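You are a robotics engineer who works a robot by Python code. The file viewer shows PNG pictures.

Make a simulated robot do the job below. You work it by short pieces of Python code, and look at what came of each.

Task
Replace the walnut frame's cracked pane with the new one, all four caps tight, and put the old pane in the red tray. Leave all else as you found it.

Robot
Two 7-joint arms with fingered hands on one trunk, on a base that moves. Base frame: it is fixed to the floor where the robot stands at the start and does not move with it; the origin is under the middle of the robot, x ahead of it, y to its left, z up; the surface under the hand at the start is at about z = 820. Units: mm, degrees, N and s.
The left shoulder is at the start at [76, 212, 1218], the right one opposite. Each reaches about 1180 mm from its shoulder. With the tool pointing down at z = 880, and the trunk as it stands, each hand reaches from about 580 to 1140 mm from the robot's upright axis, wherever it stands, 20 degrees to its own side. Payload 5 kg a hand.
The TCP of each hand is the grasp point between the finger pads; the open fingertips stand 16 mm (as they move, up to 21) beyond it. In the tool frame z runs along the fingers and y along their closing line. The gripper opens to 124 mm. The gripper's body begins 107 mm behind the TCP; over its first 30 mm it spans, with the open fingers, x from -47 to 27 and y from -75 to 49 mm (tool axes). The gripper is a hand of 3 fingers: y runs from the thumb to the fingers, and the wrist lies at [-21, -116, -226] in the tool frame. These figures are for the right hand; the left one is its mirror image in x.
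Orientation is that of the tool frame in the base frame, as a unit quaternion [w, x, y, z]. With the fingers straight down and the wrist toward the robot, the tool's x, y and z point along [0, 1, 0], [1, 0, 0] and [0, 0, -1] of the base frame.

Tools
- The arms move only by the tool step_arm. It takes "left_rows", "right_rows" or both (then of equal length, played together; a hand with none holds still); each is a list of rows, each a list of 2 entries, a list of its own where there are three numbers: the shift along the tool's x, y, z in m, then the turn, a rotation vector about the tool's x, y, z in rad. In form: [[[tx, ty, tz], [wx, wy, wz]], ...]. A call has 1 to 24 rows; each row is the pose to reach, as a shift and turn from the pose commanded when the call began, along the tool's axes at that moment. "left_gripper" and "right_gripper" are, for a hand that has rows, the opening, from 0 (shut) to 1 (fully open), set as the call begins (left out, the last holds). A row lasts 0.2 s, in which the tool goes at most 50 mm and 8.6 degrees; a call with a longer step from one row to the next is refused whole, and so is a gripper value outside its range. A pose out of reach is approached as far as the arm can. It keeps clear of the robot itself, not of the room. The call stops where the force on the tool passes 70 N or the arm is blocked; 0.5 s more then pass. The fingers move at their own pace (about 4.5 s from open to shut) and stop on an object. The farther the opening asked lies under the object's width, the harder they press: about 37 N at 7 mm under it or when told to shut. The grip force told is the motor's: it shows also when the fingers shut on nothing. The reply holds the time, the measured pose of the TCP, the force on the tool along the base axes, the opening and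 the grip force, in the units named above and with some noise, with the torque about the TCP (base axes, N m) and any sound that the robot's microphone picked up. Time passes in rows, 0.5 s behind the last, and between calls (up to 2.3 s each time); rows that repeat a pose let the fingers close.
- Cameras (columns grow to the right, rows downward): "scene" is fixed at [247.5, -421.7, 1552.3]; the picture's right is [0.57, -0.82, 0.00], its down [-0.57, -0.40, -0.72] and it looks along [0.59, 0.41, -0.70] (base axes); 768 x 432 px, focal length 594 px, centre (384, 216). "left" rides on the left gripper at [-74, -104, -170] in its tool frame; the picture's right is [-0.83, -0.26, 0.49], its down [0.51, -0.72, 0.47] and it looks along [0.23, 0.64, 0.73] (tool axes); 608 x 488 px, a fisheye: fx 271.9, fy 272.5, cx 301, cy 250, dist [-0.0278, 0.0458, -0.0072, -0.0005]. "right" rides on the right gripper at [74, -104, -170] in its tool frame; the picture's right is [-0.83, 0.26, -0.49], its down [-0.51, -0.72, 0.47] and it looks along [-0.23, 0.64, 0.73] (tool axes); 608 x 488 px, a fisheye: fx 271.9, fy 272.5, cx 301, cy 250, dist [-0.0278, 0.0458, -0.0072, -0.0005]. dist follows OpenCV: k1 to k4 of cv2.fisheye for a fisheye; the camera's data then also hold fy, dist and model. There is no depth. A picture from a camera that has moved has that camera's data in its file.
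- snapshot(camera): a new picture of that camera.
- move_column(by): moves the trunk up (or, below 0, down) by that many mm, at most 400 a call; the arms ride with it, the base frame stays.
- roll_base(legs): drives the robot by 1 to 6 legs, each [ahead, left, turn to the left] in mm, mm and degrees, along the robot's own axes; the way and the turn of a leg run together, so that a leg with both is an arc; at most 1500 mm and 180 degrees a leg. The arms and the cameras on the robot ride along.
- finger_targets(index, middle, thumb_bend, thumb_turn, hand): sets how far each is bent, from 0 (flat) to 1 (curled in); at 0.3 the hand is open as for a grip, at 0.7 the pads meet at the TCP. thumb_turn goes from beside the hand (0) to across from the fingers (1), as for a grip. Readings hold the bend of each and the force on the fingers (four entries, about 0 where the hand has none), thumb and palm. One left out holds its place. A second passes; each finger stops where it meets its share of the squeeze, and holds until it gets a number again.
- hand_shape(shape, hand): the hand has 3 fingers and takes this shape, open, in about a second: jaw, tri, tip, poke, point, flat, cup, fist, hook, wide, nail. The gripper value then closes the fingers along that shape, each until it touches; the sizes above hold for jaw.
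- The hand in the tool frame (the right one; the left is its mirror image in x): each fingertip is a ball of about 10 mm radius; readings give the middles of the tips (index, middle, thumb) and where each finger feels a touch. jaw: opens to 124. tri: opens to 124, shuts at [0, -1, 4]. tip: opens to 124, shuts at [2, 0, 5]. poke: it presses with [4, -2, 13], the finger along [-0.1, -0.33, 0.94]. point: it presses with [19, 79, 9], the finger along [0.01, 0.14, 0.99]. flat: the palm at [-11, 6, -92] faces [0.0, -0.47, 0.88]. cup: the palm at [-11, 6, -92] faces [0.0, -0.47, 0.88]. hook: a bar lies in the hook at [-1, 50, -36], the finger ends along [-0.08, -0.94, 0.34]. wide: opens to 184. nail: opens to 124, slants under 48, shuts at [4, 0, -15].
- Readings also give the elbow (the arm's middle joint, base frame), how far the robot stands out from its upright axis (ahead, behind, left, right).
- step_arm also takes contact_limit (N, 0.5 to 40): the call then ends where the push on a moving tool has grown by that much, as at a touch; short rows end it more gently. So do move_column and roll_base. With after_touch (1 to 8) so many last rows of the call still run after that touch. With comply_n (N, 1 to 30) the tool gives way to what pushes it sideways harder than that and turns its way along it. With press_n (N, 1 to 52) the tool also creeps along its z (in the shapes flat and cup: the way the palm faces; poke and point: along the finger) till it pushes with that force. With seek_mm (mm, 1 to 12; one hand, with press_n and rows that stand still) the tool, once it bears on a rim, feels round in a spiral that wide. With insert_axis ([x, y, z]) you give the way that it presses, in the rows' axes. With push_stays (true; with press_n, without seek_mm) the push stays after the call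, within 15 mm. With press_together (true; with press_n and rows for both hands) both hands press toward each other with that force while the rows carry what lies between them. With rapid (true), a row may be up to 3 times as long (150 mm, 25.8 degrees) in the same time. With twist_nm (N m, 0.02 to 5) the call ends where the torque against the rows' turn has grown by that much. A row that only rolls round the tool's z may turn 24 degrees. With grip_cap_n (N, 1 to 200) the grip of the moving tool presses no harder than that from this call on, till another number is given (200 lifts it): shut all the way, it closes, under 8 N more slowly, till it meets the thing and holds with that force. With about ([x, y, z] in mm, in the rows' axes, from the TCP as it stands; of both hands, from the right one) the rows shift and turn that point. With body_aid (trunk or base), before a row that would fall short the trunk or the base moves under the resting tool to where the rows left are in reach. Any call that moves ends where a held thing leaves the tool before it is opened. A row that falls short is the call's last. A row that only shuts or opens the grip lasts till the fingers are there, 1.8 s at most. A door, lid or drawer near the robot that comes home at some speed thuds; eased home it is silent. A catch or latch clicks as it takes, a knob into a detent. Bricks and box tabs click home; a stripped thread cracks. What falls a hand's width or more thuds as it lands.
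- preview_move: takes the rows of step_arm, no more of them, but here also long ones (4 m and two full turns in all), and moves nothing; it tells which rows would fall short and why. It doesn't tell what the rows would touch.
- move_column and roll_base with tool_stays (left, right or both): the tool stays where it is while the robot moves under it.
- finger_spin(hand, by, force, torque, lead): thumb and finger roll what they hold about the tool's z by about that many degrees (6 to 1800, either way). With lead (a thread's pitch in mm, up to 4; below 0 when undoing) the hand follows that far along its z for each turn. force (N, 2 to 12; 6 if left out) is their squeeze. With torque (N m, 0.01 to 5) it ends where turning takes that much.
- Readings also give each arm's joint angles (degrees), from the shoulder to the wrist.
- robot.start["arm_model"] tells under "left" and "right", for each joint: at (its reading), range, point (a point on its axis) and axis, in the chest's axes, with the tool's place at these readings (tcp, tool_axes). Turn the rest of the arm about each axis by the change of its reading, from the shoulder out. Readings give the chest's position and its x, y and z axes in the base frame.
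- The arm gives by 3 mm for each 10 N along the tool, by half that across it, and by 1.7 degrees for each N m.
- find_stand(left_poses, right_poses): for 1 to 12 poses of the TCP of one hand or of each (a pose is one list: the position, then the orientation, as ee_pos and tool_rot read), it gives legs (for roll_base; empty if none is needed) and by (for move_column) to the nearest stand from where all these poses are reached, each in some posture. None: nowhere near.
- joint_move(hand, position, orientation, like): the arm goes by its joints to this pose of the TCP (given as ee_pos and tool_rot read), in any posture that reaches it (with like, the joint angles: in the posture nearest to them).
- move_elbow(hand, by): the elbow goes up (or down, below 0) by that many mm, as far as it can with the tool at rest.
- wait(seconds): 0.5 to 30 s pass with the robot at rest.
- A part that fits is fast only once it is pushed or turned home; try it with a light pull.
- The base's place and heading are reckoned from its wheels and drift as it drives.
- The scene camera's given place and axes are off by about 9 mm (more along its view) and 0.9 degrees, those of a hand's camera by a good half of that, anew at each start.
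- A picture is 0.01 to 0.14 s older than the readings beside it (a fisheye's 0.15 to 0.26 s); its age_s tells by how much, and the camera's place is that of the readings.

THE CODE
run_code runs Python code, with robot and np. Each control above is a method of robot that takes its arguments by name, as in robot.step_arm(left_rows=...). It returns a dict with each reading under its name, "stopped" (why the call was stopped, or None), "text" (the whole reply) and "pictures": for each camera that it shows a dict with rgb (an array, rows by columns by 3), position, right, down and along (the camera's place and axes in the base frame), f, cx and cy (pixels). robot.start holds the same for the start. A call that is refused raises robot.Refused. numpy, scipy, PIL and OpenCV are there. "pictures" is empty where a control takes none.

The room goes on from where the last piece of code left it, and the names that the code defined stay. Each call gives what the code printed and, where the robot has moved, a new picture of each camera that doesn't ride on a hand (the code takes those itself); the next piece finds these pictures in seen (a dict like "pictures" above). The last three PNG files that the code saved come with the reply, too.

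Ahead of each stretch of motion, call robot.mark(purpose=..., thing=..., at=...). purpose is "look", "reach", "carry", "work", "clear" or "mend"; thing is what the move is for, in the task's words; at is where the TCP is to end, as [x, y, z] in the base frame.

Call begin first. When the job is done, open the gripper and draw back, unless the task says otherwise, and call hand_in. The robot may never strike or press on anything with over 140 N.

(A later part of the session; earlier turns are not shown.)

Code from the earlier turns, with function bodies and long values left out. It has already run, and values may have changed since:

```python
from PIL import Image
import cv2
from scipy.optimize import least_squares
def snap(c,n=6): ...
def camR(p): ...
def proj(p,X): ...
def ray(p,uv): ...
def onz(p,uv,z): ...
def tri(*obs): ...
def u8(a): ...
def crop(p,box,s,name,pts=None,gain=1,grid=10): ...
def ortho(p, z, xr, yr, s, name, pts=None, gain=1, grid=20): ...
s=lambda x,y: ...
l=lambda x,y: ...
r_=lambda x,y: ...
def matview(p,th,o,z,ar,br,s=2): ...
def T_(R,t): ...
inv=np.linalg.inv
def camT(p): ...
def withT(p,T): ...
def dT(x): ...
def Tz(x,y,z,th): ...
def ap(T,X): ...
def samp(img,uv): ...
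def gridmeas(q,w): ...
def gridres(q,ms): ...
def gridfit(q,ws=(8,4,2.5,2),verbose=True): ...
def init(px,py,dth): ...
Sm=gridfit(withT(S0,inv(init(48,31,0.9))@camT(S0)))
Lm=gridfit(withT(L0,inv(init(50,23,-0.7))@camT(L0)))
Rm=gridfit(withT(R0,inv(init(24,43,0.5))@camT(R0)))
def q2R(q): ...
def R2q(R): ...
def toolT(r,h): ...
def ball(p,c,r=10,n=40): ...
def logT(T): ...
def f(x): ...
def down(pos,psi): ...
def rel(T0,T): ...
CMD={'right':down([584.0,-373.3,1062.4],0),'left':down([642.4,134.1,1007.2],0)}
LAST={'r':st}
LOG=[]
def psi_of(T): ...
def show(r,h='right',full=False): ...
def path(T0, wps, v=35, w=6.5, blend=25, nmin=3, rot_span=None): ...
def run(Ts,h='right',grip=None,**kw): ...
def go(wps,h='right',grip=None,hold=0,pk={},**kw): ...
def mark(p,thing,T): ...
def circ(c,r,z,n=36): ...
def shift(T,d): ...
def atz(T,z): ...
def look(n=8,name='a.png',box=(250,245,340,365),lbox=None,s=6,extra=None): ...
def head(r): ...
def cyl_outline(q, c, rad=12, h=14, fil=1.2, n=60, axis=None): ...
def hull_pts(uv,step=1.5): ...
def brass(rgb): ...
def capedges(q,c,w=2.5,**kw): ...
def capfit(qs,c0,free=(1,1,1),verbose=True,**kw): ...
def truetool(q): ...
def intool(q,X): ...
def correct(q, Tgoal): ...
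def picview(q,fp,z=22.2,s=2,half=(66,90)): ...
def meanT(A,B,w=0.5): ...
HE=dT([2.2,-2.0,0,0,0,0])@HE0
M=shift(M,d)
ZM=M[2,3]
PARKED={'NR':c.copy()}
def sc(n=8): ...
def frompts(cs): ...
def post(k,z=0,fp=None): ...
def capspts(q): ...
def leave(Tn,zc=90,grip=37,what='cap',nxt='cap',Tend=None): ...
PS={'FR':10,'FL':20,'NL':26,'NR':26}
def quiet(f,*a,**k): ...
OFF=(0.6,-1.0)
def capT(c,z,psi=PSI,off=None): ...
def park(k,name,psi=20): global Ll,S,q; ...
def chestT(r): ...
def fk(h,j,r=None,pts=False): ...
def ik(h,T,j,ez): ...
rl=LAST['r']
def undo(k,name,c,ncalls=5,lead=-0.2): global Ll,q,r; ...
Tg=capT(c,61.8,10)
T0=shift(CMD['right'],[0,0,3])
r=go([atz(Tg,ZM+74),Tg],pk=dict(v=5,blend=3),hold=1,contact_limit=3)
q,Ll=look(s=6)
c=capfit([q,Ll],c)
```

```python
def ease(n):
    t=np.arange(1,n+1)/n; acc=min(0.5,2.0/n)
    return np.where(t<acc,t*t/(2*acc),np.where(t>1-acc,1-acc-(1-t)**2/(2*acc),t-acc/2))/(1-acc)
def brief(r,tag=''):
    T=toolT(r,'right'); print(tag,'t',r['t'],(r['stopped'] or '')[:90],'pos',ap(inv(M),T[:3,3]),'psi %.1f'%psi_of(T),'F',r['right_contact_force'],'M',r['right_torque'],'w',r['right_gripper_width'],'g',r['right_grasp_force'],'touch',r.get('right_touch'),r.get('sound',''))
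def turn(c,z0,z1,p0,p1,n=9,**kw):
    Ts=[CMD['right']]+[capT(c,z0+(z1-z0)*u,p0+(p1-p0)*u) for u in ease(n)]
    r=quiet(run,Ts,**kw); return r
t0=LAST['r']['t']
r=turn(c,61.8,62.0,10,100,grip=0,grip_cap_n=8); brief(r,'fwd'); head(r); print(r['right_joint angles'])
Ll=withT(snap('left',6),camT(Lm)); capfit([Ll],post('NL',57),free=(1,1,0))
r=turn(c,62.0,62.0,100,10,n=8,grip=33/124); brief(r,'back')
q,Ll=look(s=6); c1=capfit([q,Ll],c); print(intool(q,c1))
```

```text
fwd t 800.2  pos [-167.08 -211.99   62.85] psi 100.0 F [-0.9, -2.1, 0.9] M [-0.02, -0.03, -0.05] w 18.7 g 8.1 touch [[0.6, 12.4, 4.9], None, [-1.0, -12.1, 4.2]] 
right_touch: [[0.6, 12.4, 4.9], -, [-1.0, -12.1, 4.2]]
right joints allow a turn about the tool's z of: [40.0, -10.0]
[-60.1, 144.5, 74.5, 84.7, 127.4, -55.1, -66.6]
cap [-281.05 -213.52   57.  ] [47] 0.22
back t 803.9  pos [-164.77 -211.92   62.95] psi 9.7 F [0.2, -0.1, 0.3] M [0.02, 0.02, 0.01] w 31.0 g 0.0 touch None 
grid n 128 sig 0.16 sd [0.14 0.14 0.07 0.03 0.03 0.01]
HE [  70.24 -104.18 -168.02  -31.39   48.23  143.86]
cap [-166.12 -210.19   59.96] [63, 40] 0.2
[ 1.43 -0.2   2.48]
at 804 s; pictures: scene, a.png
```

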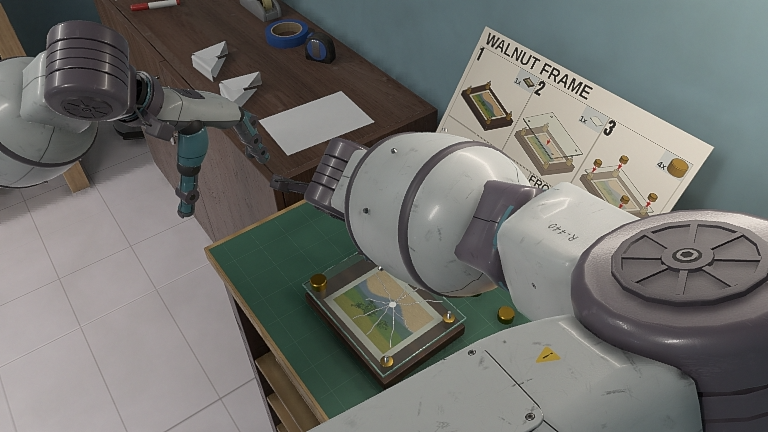

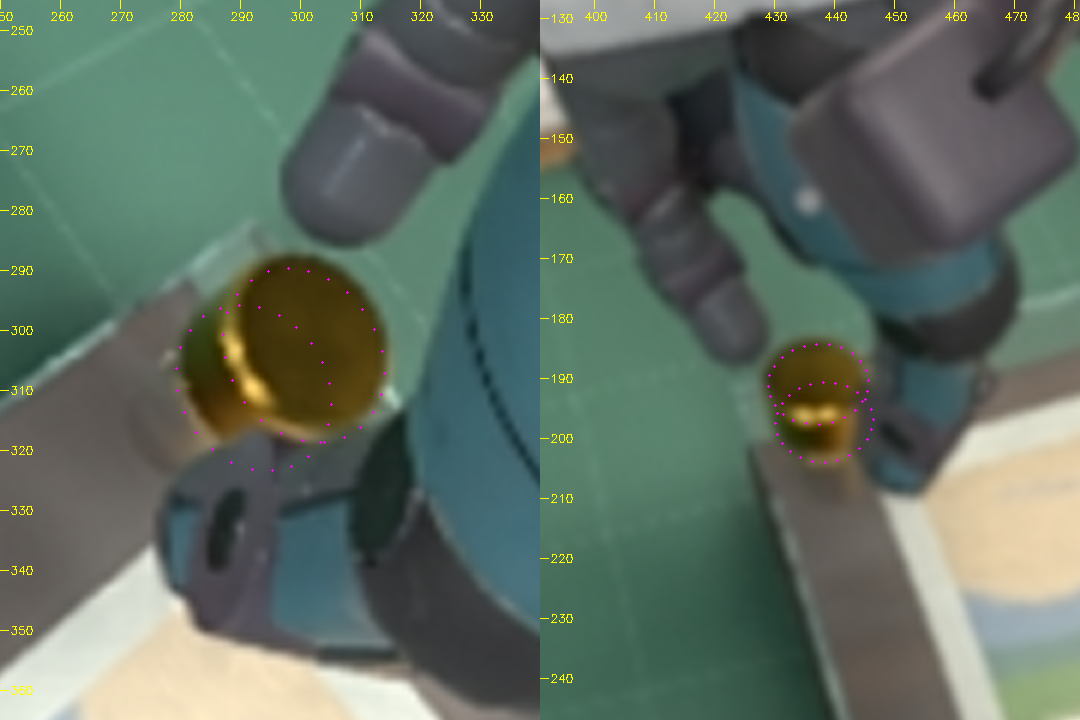

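```python
c=np.array([-166.7,-210.7,60.5]); z=61.7
for i in range(4):
    if i: r=turn(c,z,z,100,10,n=8,grip=33/124); brief(r,'back')
    r=turn(c,z,z+0.25,10,100,grip=0); z+=0.25; brief(r,'fwd')
    if r['stopped'] or r['right_gripper_width']<16: break
else:
    T0=CMD['right']; r=run([shift(T0,[0,0,d]) for d in (1,2,3,4,5.5,7)],contact_limit=2.0); head(r)
q,Ll=look(s=6); S=sc(); c1=capfit([q,Ll,S],ap(camT(q)@inv(HE),[*OFF,2.5])); print(intool(q,c1)); capfit([Ll,S],post('NL',57))
crop(S,(290,215,480,400),5,'b.png',gain=1.3)
```

```text
fwd t 807.1  pos [-166.15 -210.4    62.45] psi 100.0 F [1.4, -2.3, 0.6] M [-0.01, -0.01, -0.03] w 20.6 g 8.0 touch [[0.7, 12.7, 5.0], None, [-0.4, -12.6, 3.9]] 
back t 810.5  pos [-166.08 -210.9    61.75] psi 10.0 F [0.4, -0.5, -0.7] M [0.03, 0.02, -0.02] w 32.9 g 0.1 touch None 
fwd t 813.9  pos [-165.41 -209.5    62.15] psi 100.2 F [2.1, -3.0, 0.6] M [-0.01, -0.03, -0.02] w 19.2 g 8.1 touch [[0.7, 11.5, 5.5], None, [0.8, -13.0, 3.8]] 
back t 817.6  pos [-163.76 -211.46   61.15] psi 10.1 F [0.3, 1.1, 0.3] M [0.0, -0.01, -0.02] w 32.2 g 0.1 touch None 
fwd t 820.8  pos [-168.11 -210.55   61.95] psi 100.2 F [3.1, 1.6, -0.3] M [0.06, -0.01, -0.03] w 18.2 g 8.3 touch [[0.7, 13.0, 4.7], None, [0.3, -11.4, 4.1]] 
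back t 824.4  pos [-164.96 -211.67   61.55] psi 10.1 F [-0.2, -0.3, -0.4] M [0.01, -0.01, -0.01] w 31.3 g 0.1 touch None 
fwd t 827.7  pos [-166.33 -209.61   63.65] psi 100.3 F [3.8, 3.3, -0.2] M [0.04, -0.01, -0.02] w 18.0 g 8.6 touch [[2.1, 11.8, 6.1], None, [1.2, -12.3, 3.2]] 
t 829.4 stop: None | pos [755.7, -50.8, 891.1] psi 100.10 tilt [0.08 0.35] F [-1.4, -0.6, -1.0] M [0.01, -0.01, 0.0] w 19.4 g 3.3
   tips [[1.8, 17.6, 5.0], [-13.2, -3.7, -71.0], [1.1, -21.7, 3.4]] ff [6.1, 0.0, 0.0, 0.0, 6.3, 0.0] bend [0.64, 1.0, 0.63, 1.0]
    {'right_touch': [[3.4, 10.9, 5.2], None, [2.7, -13.5, 3.8]], "right joints allow a turn about the tool's z of": [40.0, -10.0]}
right_touch: [[3.4, 10.9, 5.2], -, [2.7, -13.5, 3.8]]
right joints allow a turn about the tool's z of: [40.0, -10.0]
grid n 82 sig 0.118 sd [0.12 0.15 0.06 0.03 0.02 0.02]
HE [  71.52 -101.73 -166.44  -32.16   48.39  144.62]
cap [-171.94 -212.64   67.12] [56, 41, 36] 0.27
[ 6.46 -1.62  0.78]
cap [-284.08 -215.36   57.14] [47, 37] 0.18
at 829 s; pictures: scene, a.png, b.png
```

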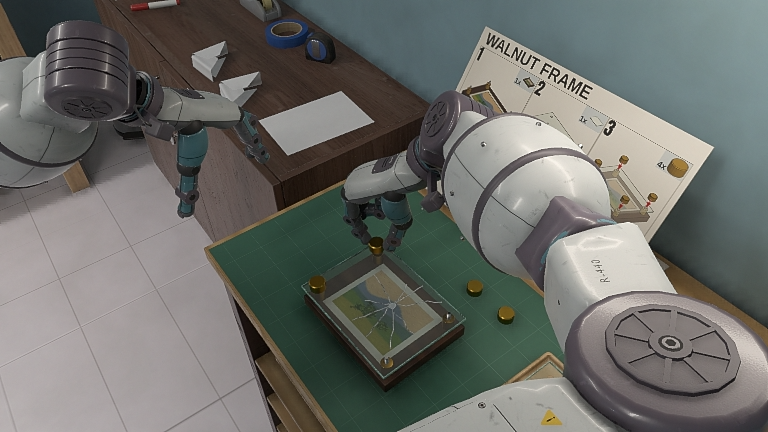

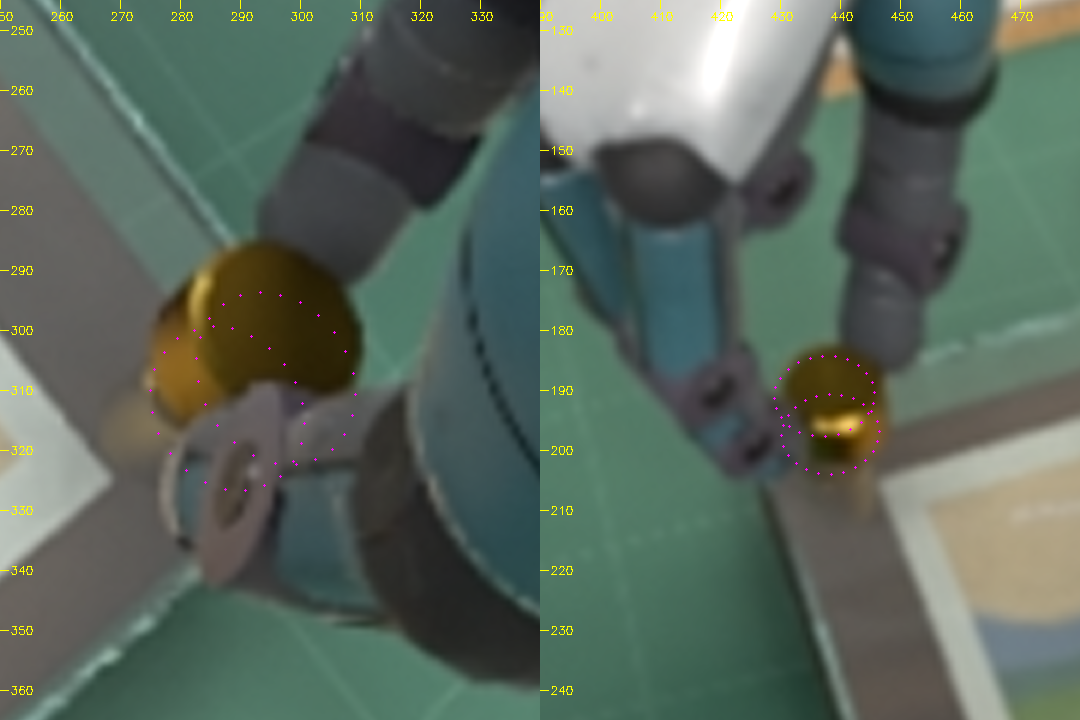

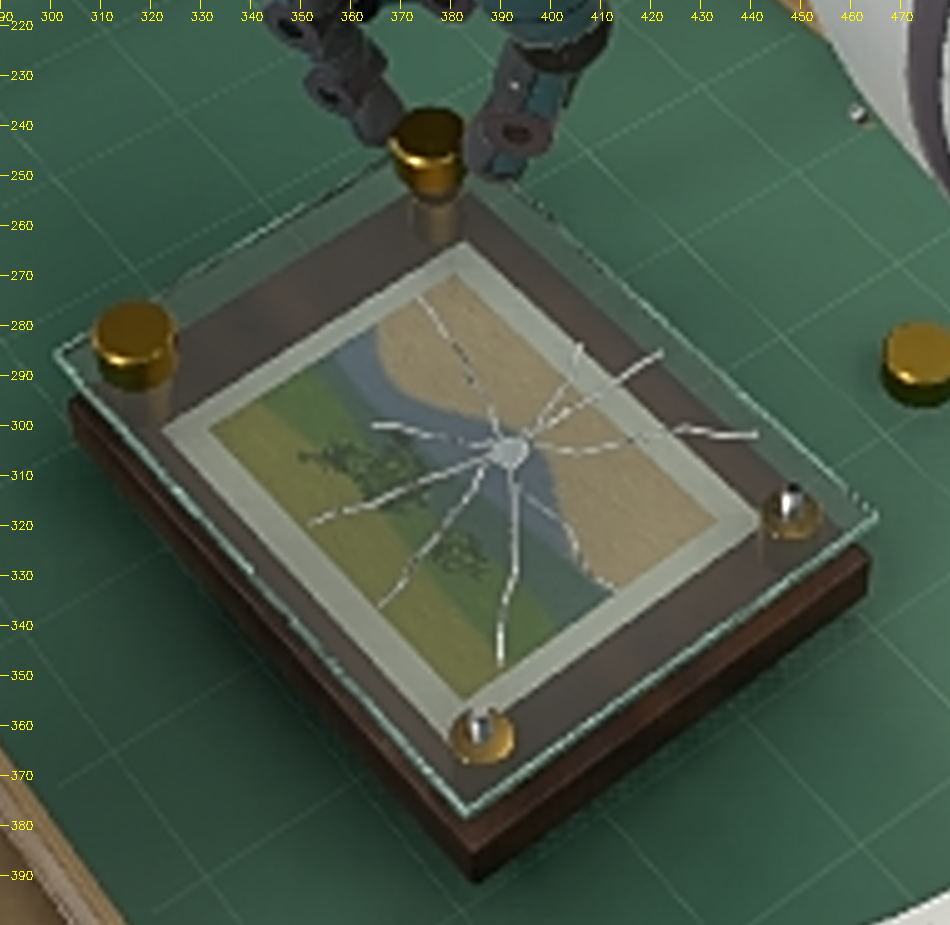

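```python
r=park('FL','far left cap',psi=40)
cs={'NL':capfit([S,Ll,q],[-284,-215.4,57.2])}
```

```text
t 834.5 stop: None | pos [820.2, -142.2, 844.1] psi 40.05 tilt [0.26 0.01] F [0.4, 0.5, -0.8] M [0.01, -0.01, -0.02] w 17.7 g 3.8
   tips [[2.2, 17.7, 6.7], [-12.8, -4.0, -65.7], [0.1, -21.5, 4.0]] ff [4.0, 0.0, 0.0, 0.0, 4.3, 0.0] bend [0.63, 0.98, 0.63, 1.0]
    {'right_touch': [[3.4, 11.2, 5.8], None, [2.4, -14.1, 4.7]], "right joints allow a turn about the tool's z of": [0.0, 0.0]}
t 836.5 stop: stopped in row 7 (right hand): the force on the tool changed by as much as was asked; the commanded pose now lies on the row's line, as far along as the tool got | pos [820.1, -143.4, 837.5] psi 40.05 tilt [0.3  0.11] F [0.1, 0.1, -0.2] M [0.02, -0.01, -0.03] w 17.7 g 3.7
   tips [[2.4, 18.3, 6.2], [-12.8, -4.0, -65.7], [0.1, -23.4, 3.9]] ff [4.7, 0.0, 0.1, 0.1, 4.1, 0.1] bend [0.63, 0.98, 0.63, 1.0]
    {'right_touch': [[3.6, 11.5, 7.4], None, [1.3, -14.2, 4.6]], "right joints allow a turn about the tool's z of": [0.0, 0.0], 'stopped in row 7 (right hand)': "the force on the tool changed by as much as was asked; the commanded pose now lies on the row's line, as far along as the tool got"}
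grid n 101 sig 0.164 sd [0.11 0.2  0.1  0.04 0.03 0.02]
HE [  72.01 -102.54 -167.92  -32.08   48.33  144.62]
cap [ -81.54 -273.51   15.15] [56, 32] 0.19
in tool [ 6.27 -2.34  0.47]
cap [-283.94 -215.47   56.77] [38, 47, 62] 0.24
at 836 s; pictures: scene, a.png
```

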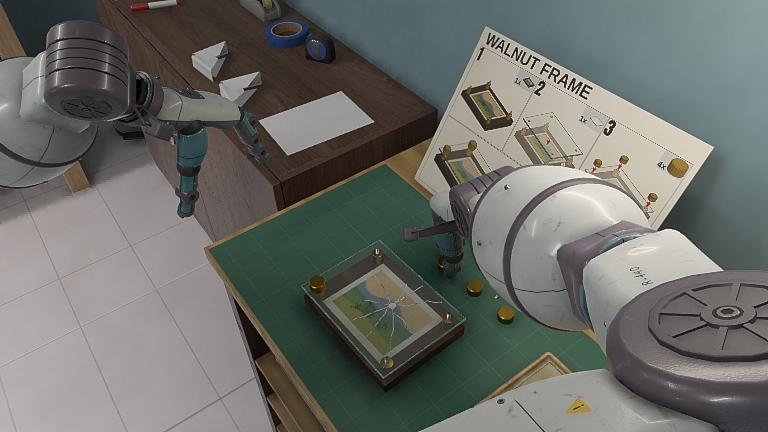

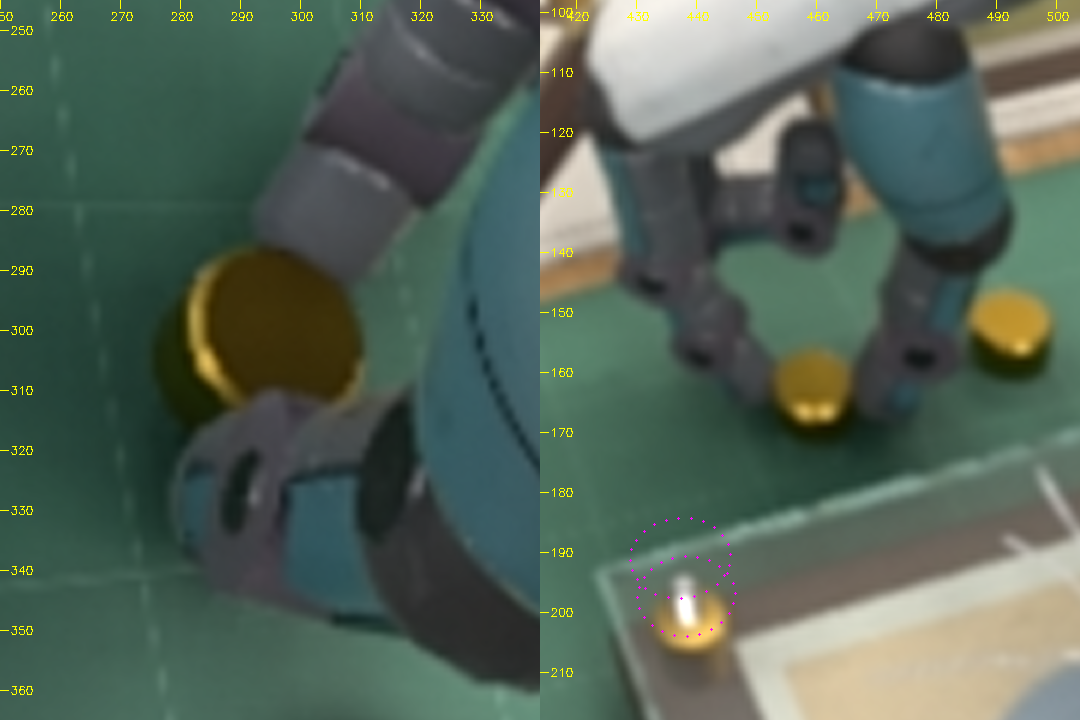

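```python
np.set_printoptions(precision=0,linewidth=250)
jl=np.array(r['left_joint angles']); print(jl,r['left_elbow'])
TL0=CMD['left']
for nm,cc in (('FL',[-171,-212]),('NL',cs['NL'])):
    j=jl.copy(); Tg=down(ap(M,[cc[0],cc[1],60]),-45)
    for T in path(TL0,[Tg],v=30): j,e=ik('left',T,j,950)
    for ez in (880,950,1050,1150):
        j,e=ik('left',Tg,j,ez); s_=''
        for psi in (15,-15,-45,-75,-105,-135):
            jj=j.copy()
            for p_ in np.linspace(-45,psi,5): jj,e=ik('left',down(Tg[:3,3],p_),jj,ez)
            s_+=f' {psi}:{jj.astype(int).tolist()}'
        print(nm,fk('left',j,pts=True)[1][3],s_)
np.set_printoptions(precision=2)
rows=[rel(TL0,down(ap(M,[*cs['NL'][:2],z]),p)) for z,p in ((100,-20),(60,-20),(60,-60),(60,-100),(60,-130),(60,-70),(60,-10),(60,10))]
print(robot.preview_move(left_rows=rows)['text'])
```

```text
[  78.   39.  -40.  130.   40. -108.   56.] [384.2, 496.2, 986.0]
FL [405. 304. 880.]  15:[70, 7, -44, 102, 3, -108, 56] -15:[70, 12, -41, 105, 19, -93, 32] -45:[69, 13, -35, 101, 38, -87, 0] -75:[70, 7, -26, 92, 51, -95, -33] -105:[71, -8, -9, 80, 43, -117, -70] -135:[77, -10, -9, 67, 42, -129, -96]
FL [438. 379. 950.]  15:[81, 16, -58, 102, 18, -105, 71] -15:[80, 21, -55, 105, 29, -87, 45] -45:[79, 23, -50, 101, 48, -77, 11] -75:[79, 20, -46, 92, 67, -80, -24] -105:[81, 12, -39, 80, 75, -95, -56] -135:[81, 0, -26, 67, 64, -120, -87]
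FL [ 470.  429. 1050.]  15:[96, 21, -76, 102, 33, -98, 86] -15:[95, 28, -74, 105, 39, -78, 58] -45:[94, 30, -71, 101, 56, -64, 22] -75:[94, 29, -68, 92, 80, -63, -19] -105:[95, 23, -66, 80, 96, -77, -55] -135:[96, 14, -62, 67, 98, -97, -84]
FL [ 491.  442. 1150.]  15:[110, 23, -93, 102, 44, -89, 97] -15:[110, 29, -92, 105, 46, -69, 69] -45:[109, 32, -91, 101, 63, -51, 30] -75:[109, 31, -90, 92, 93, -49, -18] -105:[110, 26, -89, 80, 114, -63, -59] -135:[110, 18, -89, 67, 120, -83, -89]
NL [364. 395. 880.]  15:[69, 17, -51, 120, 10, -115, 67] -15:[67, 23, -46, 122, 23, -98, 42] -45:[65, 25, -40, 119, 42, -87, 12] -75:[66, 22, -35, 111, 61, -89, -19] -105:[68, 16, -32, 101, 72, -103, -48] -135:[70, 6, -27, 91, 72, -123, -74]
NL [394. 452. 950.]  15:[80, 24, -63, 120, 21, -112, 81] -15:[77, 30, -59, 122, 30, -92, 54] -45:[75, 33, -53, 119, 47, -78, 21] -75:[76, 32, -49, 111, 68, -77, -14] -105:[78, 26, -48, 101, 84, -88, -45] -135:[80, 19, -46, 91, 89, -106, -71]
NL [ 427.  493. 1050.]  15:[95, 28, -79, 120, 34, -105, 95] -15:[93, 35, -76, 122, 37, -84, 66] -45:[91, 39, -72, 119, 52, -66, 32] -75:[91, 39, -70, 111, 76, -62, -9] -105:[93, 34, -69, 101, 96, -72, -45] -135:[94, 27, -69, 91, 104, -89, -73]
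NL [ 452.  503. 1150.]  15:[110, 29, -95, 120, 43, -96, 106] -15:[109, 36, -94, 122, 42, -75, 77] -45:[108, 41, -92, 119, 55, -55, 41] -75:[108, 41, -91, 111, 83, -48, -6] -105:[109, 36, -90, 101, 108, -58, -49] -135:[109, 30, -90, 91, 118, -75, -79]
every row is in reach
left fingertips at the last pose, as now bent (base frame): [[714.0, -13.0, 878.0], [710.0, 11.0, 877.0], [572.0, -29.0, 880.0]]
at 836 s; pictures: scene
```

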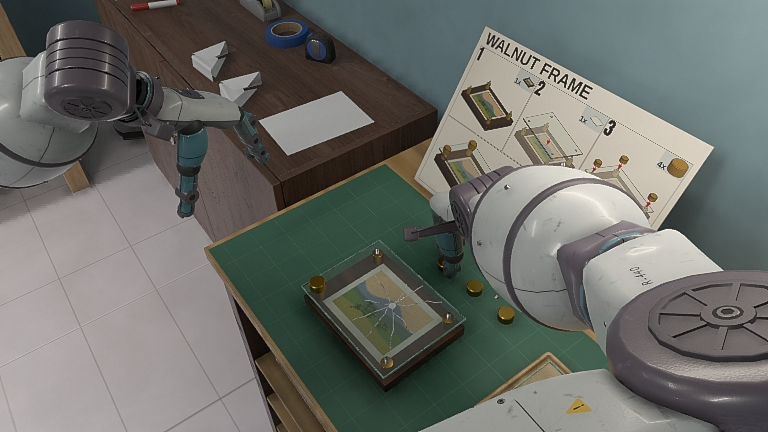

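```python
print('desk corner',tri((Sm,(275,183)),(Rm,(55,110))),tri((Sm,(437,110)),(Rm,(185,77))))
Tl=down(np.mean([x['left_ee_pos'] for x in LOG],0),0); print(Tl[:3,3])
HEs={'right':HE,'left':inv(Tl)@M@camT(Lm)}; print(logT(HEs['left']))
OFFs={'right':(0.6,-1.0),'left':(-0.6,-1.0)}
def cT(h,c,z,psi,off=None):
    off=OFFs[h] if off is None else off
    return down(ap(M,[c[0],c[1],z]),psi)@dT([-off[0],-off[1],0,0,0,0])
def cam(h,n=8,ws=(4,2.5,2)):
    r=LAST['r']; p=snap(h,n); q=gridfit(withT(p,inv(M)@toolT(r,h)@HEs[h]),ws=ws,verbose=False); q['r']=r; q['h']=h; q['given']=camT(p)
    return q
def ttool(q): return M@camT(q)@inv(HEs[q['h']])
def itool(q,X): return ap(inv(camT(q)@inv(HEs[q['h']])),X)
def run2(TR,TL,gr=None,gl=None,**kw):
    n=max(len(TR),len(TL)); TR=TR+[TR[-1]]*(n-len(TR)); TL=TL+[TL[-1]]*(n-len(TL))
    for i in range(0,n,24):
        a=dict(right_rows=[rel(CMD['right'],T) for T in TR[i:i+24]],left_rows=[rel(CMD['left'],T) for T in TL[i:i+24]])
        if i==0 and gr is not None: a['right_gripper']=gr
        if i==0 and gl is not None: a['left_gripper']=gl
        r=robot.step_arm(**a,**kw); show(r,'right'); show(r,'left')
        if r['stopped']:
            for h in CMD: CMD[h]=toolT(r,h)
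            break
        CMD['right']=TR[i:i+24][-1]; CMD['left']=TL[i:i+24][-1]
    return r
CMD['left']=Tl
T0=CMD['right']; Th=capT((-170,-440),115,20)
mark('clear','far left cap',Th)
run([T0],grip=38/124)
TLn=cT('left',cs['NL'],84,-110)
mark('reach','near left cap',cT('left',cs['NL'],60,-110))
r=robot.hand_shape(shape='tip',hand='left'); show(r,'left')
TR=path(T0,[atz(T0,ZM+100),Th],v=28,blend=35,rot_span=(30,0))
TL=path(Tl,[atz(TLn,ZM+130),TLn],v=25,w=7.5,blend=40,rot_span=(0,10)); TL+=[TL[-1]]*2
print(len(TR),len(TL))
r=run2(TR,TL,gl=36/124)
ql=cam('left',ws=(8,4,2.5,2)); qr=cam('right'); S=sc()
print(len(ql['ms']),logT(inv(toolT(r,'left'))@ttool(ql)),logT(inv(TLn)@ttool(ql)),itool(ql,cs['NL']))
crop(ql,(0,0,608,488),2,'a.png',grid=50,gain=1.3)
crop(qr,(0,0,608,488),2,'b.png',grid=50,gain=1.2)
```

```text
desk corner (array([-198.77,   89.84,  -11.52]), [np.float64(3.3), np.float64(3.3)]) (array([210.37,  92.69, -15.  ]), [np.float64(1.4), np.float64(1.4)])
[ 642.5   134.12 1007.43]
[ -67.15 -108.9  -168.82  -31.35  -48.48 -144.9 ]
t 838.0 stop: None | pos [821.6, -143.2, 836.1] psi 40.05 tilt [0.26 0.01] F [0.7, 0.4, 0.3] M [0.03, 0.03, -0.01] w 36.6 g 0.0
   tips [[0.7, 29.1, 4.6], [-12.2, -4.3, -57.9], [0.5, -29.4, 3.9]] ff [0.0, 0.1, 0.0, 0.0, 0.0, 0.0] bend [0.56, 0.93, 0.58, 1.0]
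    {'left_mean force': [-0.07, 0.08, 0.0], 'right_mean force': [-0.07, 0.02, 0.08], "right joints allow a turn about the tool's z of": [0.0, 0.0]}
t 838.9 stop: None | pos [642.4, 134.1, 1007.5] psi 0.00 tilt [0.   0.16] F [0.1, -0.2, 0.6] M [0.01, 0.01, -0.01] w 116.1 g 0.2
   tips [[-1.1, 70.5, 3.4], [13.9, -4.2, -52.7], [-0.2, -71.8, 2.1]] ff [0.0, 0.1, 0.0, 0.0, 0.0, 0.0] bend [0.31, 0.91, 0.3, 0.97]
13 25
t 844.0 stop: None | pos [677.4, -265.7, 937.0] psi 20.04 tilt [0.17 0.44] F [0.6, 0.1, -0.3] M [0.01, -0.02, -0.02] w 36.6 g 0.0
   tips [[0.7, 29.1, 4.6], [-11.7, -5.0, -56.6], [0.5, -29.4, 3.9]] ff [0.0, 0.1, 0.0, 0.0, 0.1, 0.1] bend [0.56, 0.93, 0.58, 1.0]
    {"left joints allow a turn about the tool's z of": [140.0, -120.0], "right joints allow a turn about the tool's z of": [130.0, -200.0]}
t 844.0 stop: None | pos [643.1, -18.7, 906.3] psi -109.92 tilt [0.13 0.09] F [-0.7, -0.8, -0.1] M [0.03, 0.01, 0.0] w 33.7 g 0.1
   tips [[-0.9, 27.3, 5.0], [13.0, -4.2, -57.6], [-0.1, -29.1, 4.2]] ff [0.1, 0.0, 0.1, 0.0, 0.0, 0.0] bend [0.58, 0.93, 0.59, 1.0]
    {"left joints allow a turn about the tool's z of": [140.0, -120.0], "right joints allow a turn about the tool's z of": [130.0, -200.0]}
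t 844.3 stop: None | pos [677.3, -265.7, 937.0] psi 20.04 tilt [0.17 0.44] F [-0.2, -0.3, -0.2] M [0.02, 0.0, 0.01] w 36.6 g 0.1
   tips [[0.7, 29.1, 4.6], [-11.7, -5.0, -56.6], [0.5, -29.4, 3.9]] ff [0.1, 0.0, 0.0, 0.0, 0.1, 0.0] bend [0.56, 0.93, 0.58, 1.0]
    {'left_mean force': [-0.49, 0.14, -0.13], 'right_mean force': [0.43, 0.06, 0.05], "left joints allow a turn about the tool's z of": [140.0, -120.0], "right joints allow a turn about the tool's z of": [130.0, -200.0]}
t 844.3 stop: None | pos [643.1, -18.6, 906.4] psi -109.70 tilt [0.13 0.09] F [-0.5, 0.5, -0.3] M [0.0, 0.03, -0.02] w 33.7 g 0.1
   tips [[-0.9, 27.3, 5.0], [13.0, -4.2, -57.6], [-0.1, -29.1, 4.2]] ff [0.0, 0.0, 0.1, 0.1, 0.0, 0.0] bend [0.58, 0.93, 0.59, 1.0]
    {'left_mean force': [-0.49, 0.14, -0.13], 'right_mean force': [0.43, 0.06, 0.05], "left joints allow a turn about the tool's z of": [140.0, -120.0], "right joints allow a turn about the tool's z of": [130.0, -200.0]}
118 [-3.57  1.19 -0.08  0.14  0.07  0.22] [-3.53  1.37 -0.82  0.27  0.16 -0.08] [ 2.86 -2.23 28.06]
at 844 s; pictures: scene, a.png, b.png
```

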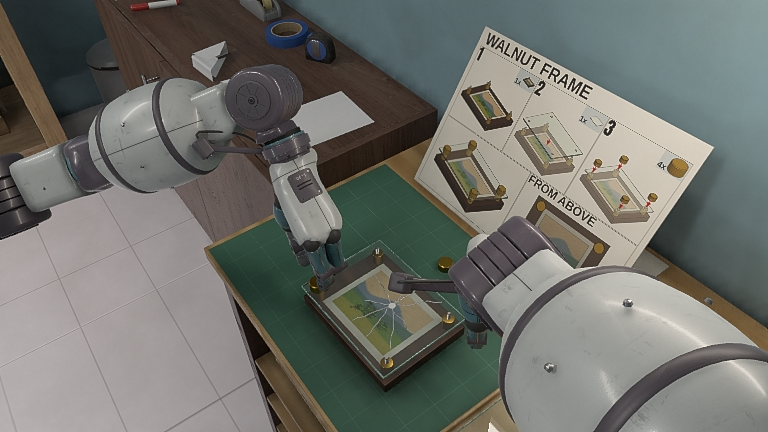

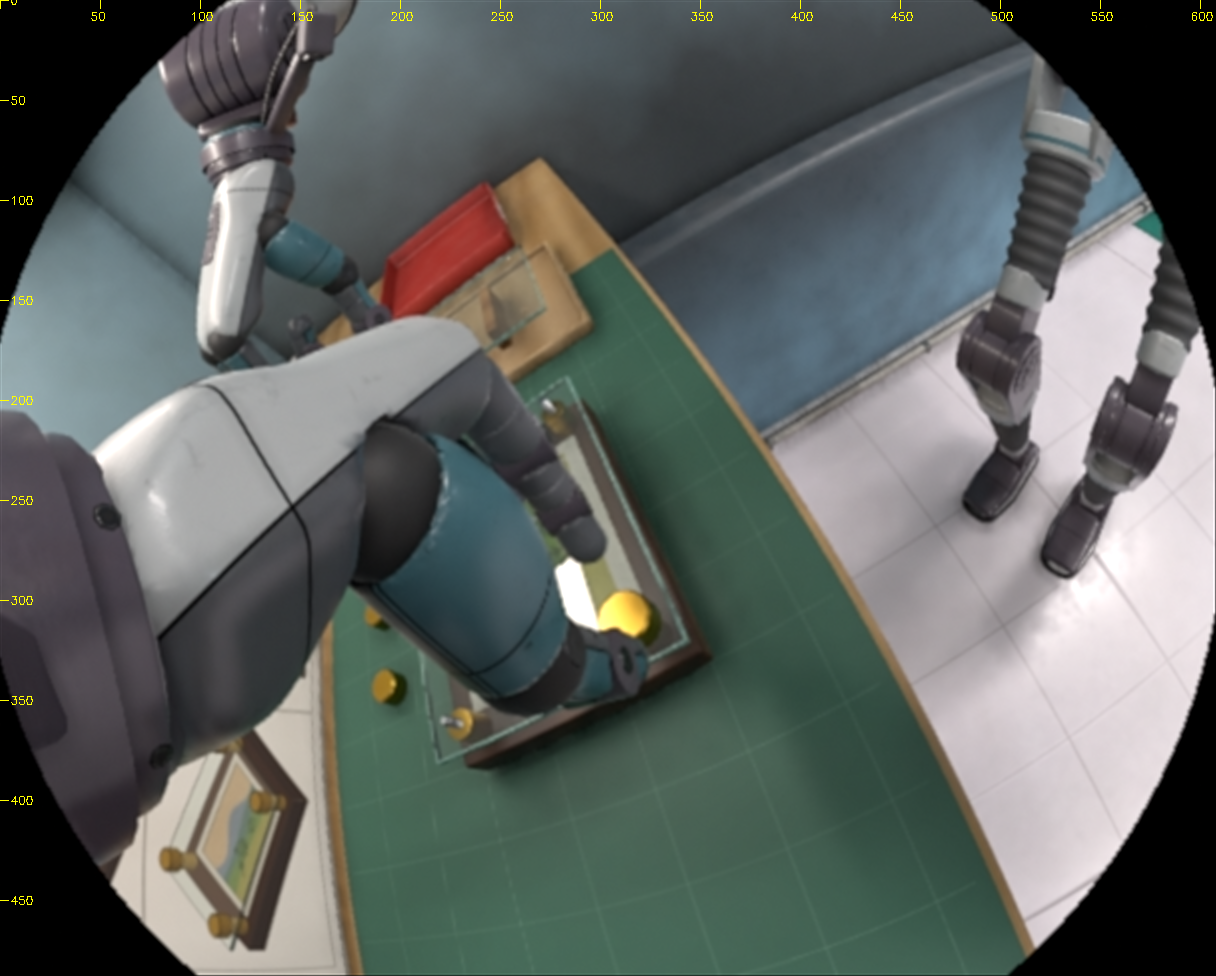

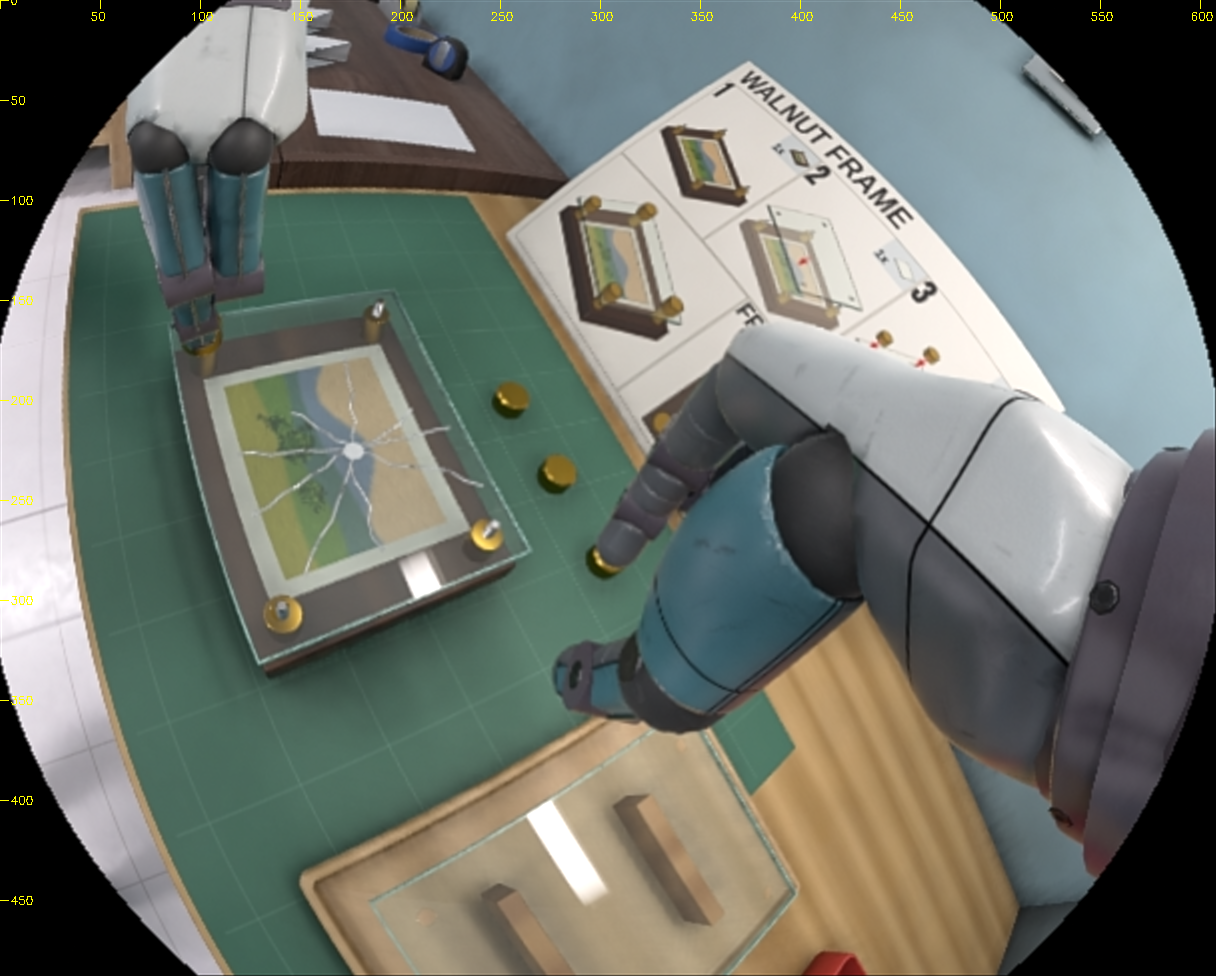

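```python
Lm['h']='left'; Lm['r']=LOG[1]; QL1=ql; QR1=qr
def f(x):
    H=dT([x[0],x[1],0,0,0,0])@HEs['left']; o=[]
    for q_,T_r in ((Lm,Tl),(ql,meanT(toolT(r,'left'),TLn))):
        o+=list(((shift(M,[x[2],x[3],0])@camT(q_)@inv(H))[:2,3]-T_r[:2,3])/0.7)
    return np.r_[o,x[2:]/1.5]
s_=least_squares(f,np.zeros(4)); print(s_.x,s_.fun); dL=s_.x
print('right resid',logT(inv(toolT(r,'right'))@ttool(qr)))
for uv in ((385,222),(465,175),(575,102)): X=onz(ql,uv,-ZM); print('wall',X,ap(M,X))
for k in PARKED: PARKED[k]=capfit([qr,ql] if k=='FL' else [qr],[*PARKED[k][:2],14],free=(1,1,0)) if k!='NR' else capfit([Ll],[*PARKED[k][:2],14],free=(1,1,0))
HEs['left']=dT([dL[0],dL[1],0,0,0,0])@HEs['left']
tips=ap(camT(ql)@inv(HEs['left']),np.array(r['left_fingertips'])+[[-0.6,1.3,0],[0,0,0],[0,0,0]])
a=crop(ql,(262,245,352,365),7,None,np.vstack([ball(ql,tips[0],8.8),ball(ql,tips[2],10),proj(ql,circ(cs['NL'],12,57))]),gain=1.7)
tips=ap(camT(qr)@inv(HE),np.array(r['right_fingertips'])+[[0.6,1.3,0],[0,0,0],[0,0,0]])
b=crop(qr,(250,245,340,365),7,None,np.vstack([ball(qr,tips[0],8.8),ball(qr,tips[2],10)]),gain=1.7)
Image.fromarray(np.hstack([a,b])).save('a.png')
crop(ql,(170,70,320,200),7,'b.png',gain=1.5)
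print(itool(ql,cs['NL']))
```

```text
[-1.39  1.71  1.62 -1.14] [-0.13  0.35 -0.38  0.    1.08 -0.76]
right resid [-0.8  -1.54 -0.15  0.19 -0.06  0.06]
wall [-473.6  -902.41 -821.65] [ 236.03 -602.37    0.  ]
wall [-966.26 -888.74 -821.65] [-224.18 -425.99    0.  ]
wall [-1999.71  -898.78  -821.65] [-1202.39   -92.5      0.  ]
cap [ -73.97 -405.63   14.  ] [31] 0.15
cap [ -76.64 -339.33   14.  ] [42] 0.13
cap [ -80.85 -274.52   14.  ] [39, 38] 0.12
[ 1.47 -0.52 28.06]
at 844 s; pictures: a.png, b.png
```

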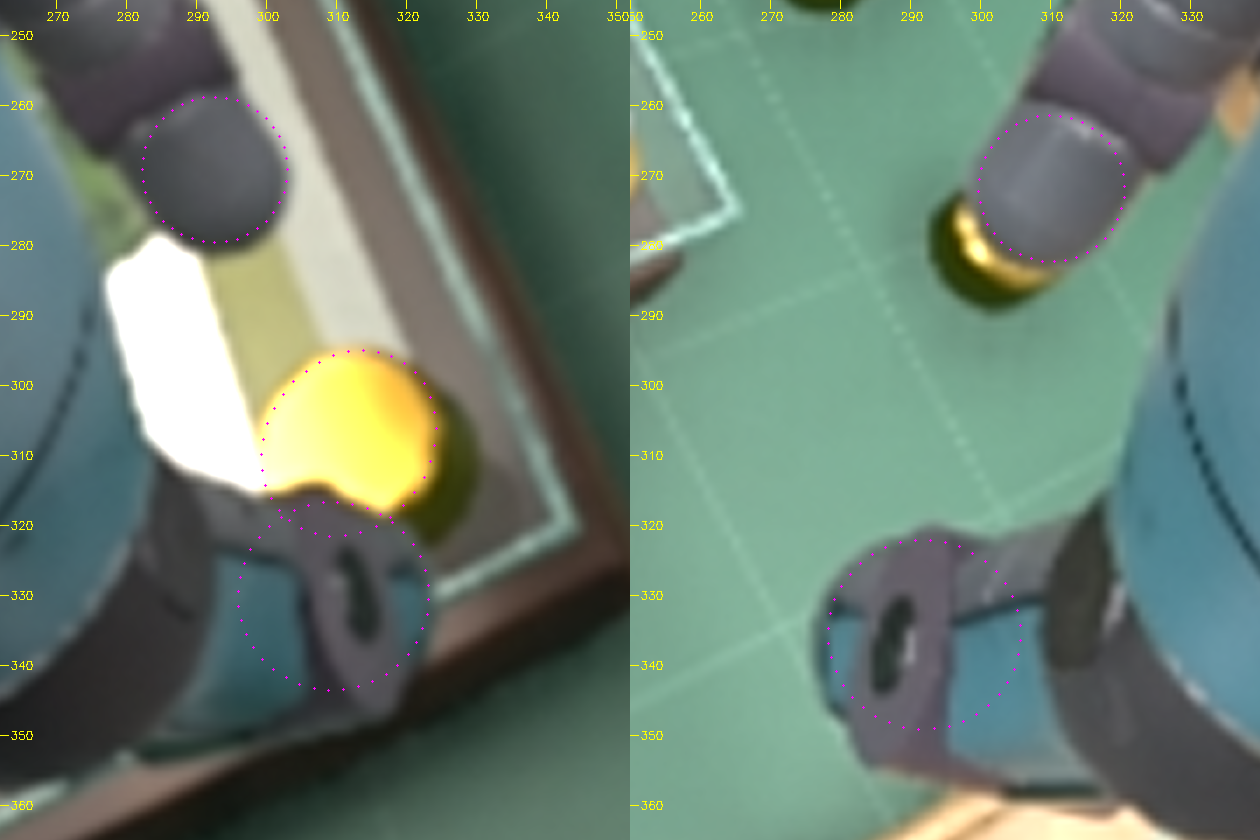

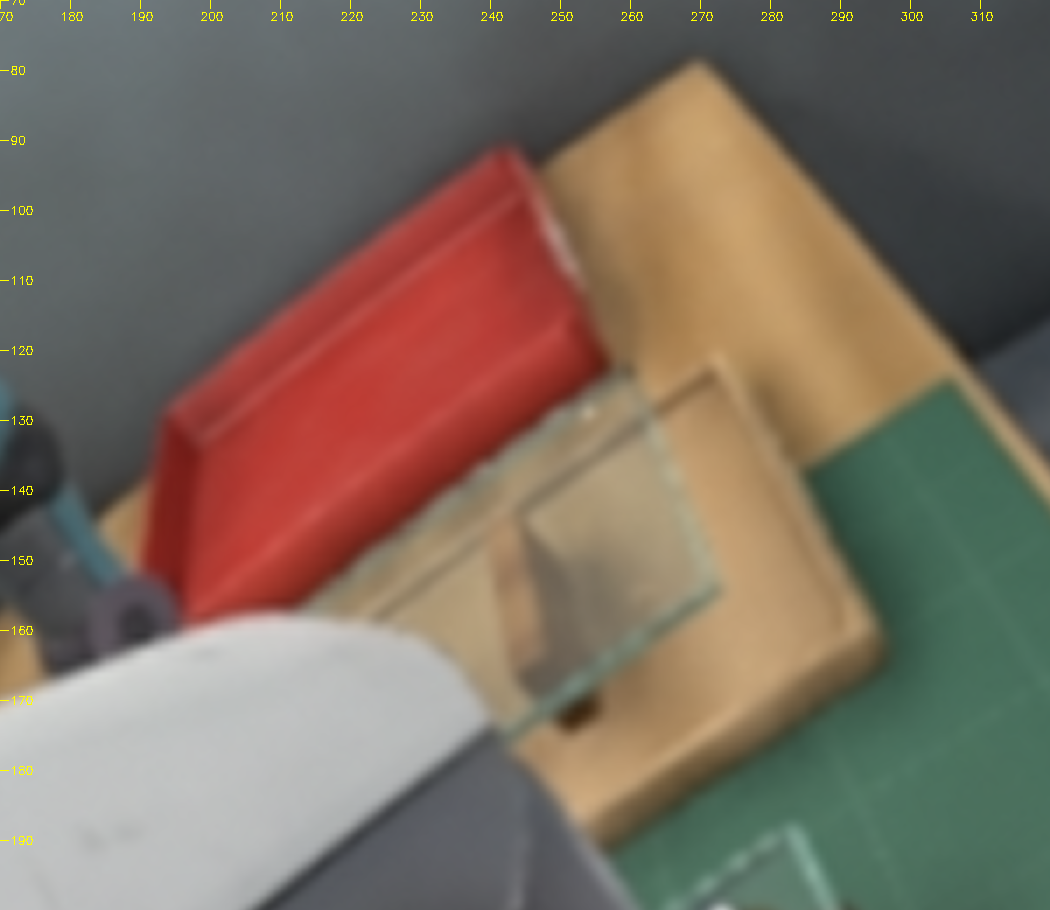

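```python
print('table corner',onz(ql,(269.7,78.5),0),'mat corner',onz(ql,(305.5,124),0))
print('feet',ap(M,onz(ql,(497,255),-ZM)),ap(M,onz(ql,(532,285),-ZM)))
print('floor rail in R0',onz(Rm,(200,466),-ZM),onz(Rm,(186,486),-ZM))
def pinview(q,dirv,fov=100,size=900,name=None,gain=1.5):
    z=np.array(dirv,float);z/=np.linalg.norm(z);x=np.cross(z,[0,0,1]);x/=np.linalg.norm(x);y=np.cross(z,x)
    f_=size/2/np.tan(np.radians(fov/2));u,v=np.meshgrid(np.arange(size)-size/2,np.arange(size)-size/2)
    uv=proj(q,q['position']+u[...,None]*x+v[...,None]*y+f_*z).astype(np.float32)
    im=u8(gain*cv2.remap(q['rgb'].astype(np.float32),uv[...,0],uv[...,1],cv2.INTER_CUBIC)); Image.fromarray(im).save(name)
pinview(ql,(-0.4,-1,-0.45),105,1000,'a.png')
pinview(Rm,(1,-0.7,-0.8),110,1000,'b.png',gain=1.3)
crop(Rm,(270,340,450,488),6,'c.png',gain=1.4)
```

```text
table corner [ -379.1  -1029.68     0.  ] mat corner [-373.87 -597.44    0.  ]
feet [ 70.4  -70.09   0.  ] [ 90.25 124.26   0.  ]
floor rail in R0 [-465.05 -897.24 -821.65] [-575.52 -908.37 -821.65]
at 844 s; pictures: a.png, b.png, c.png
```

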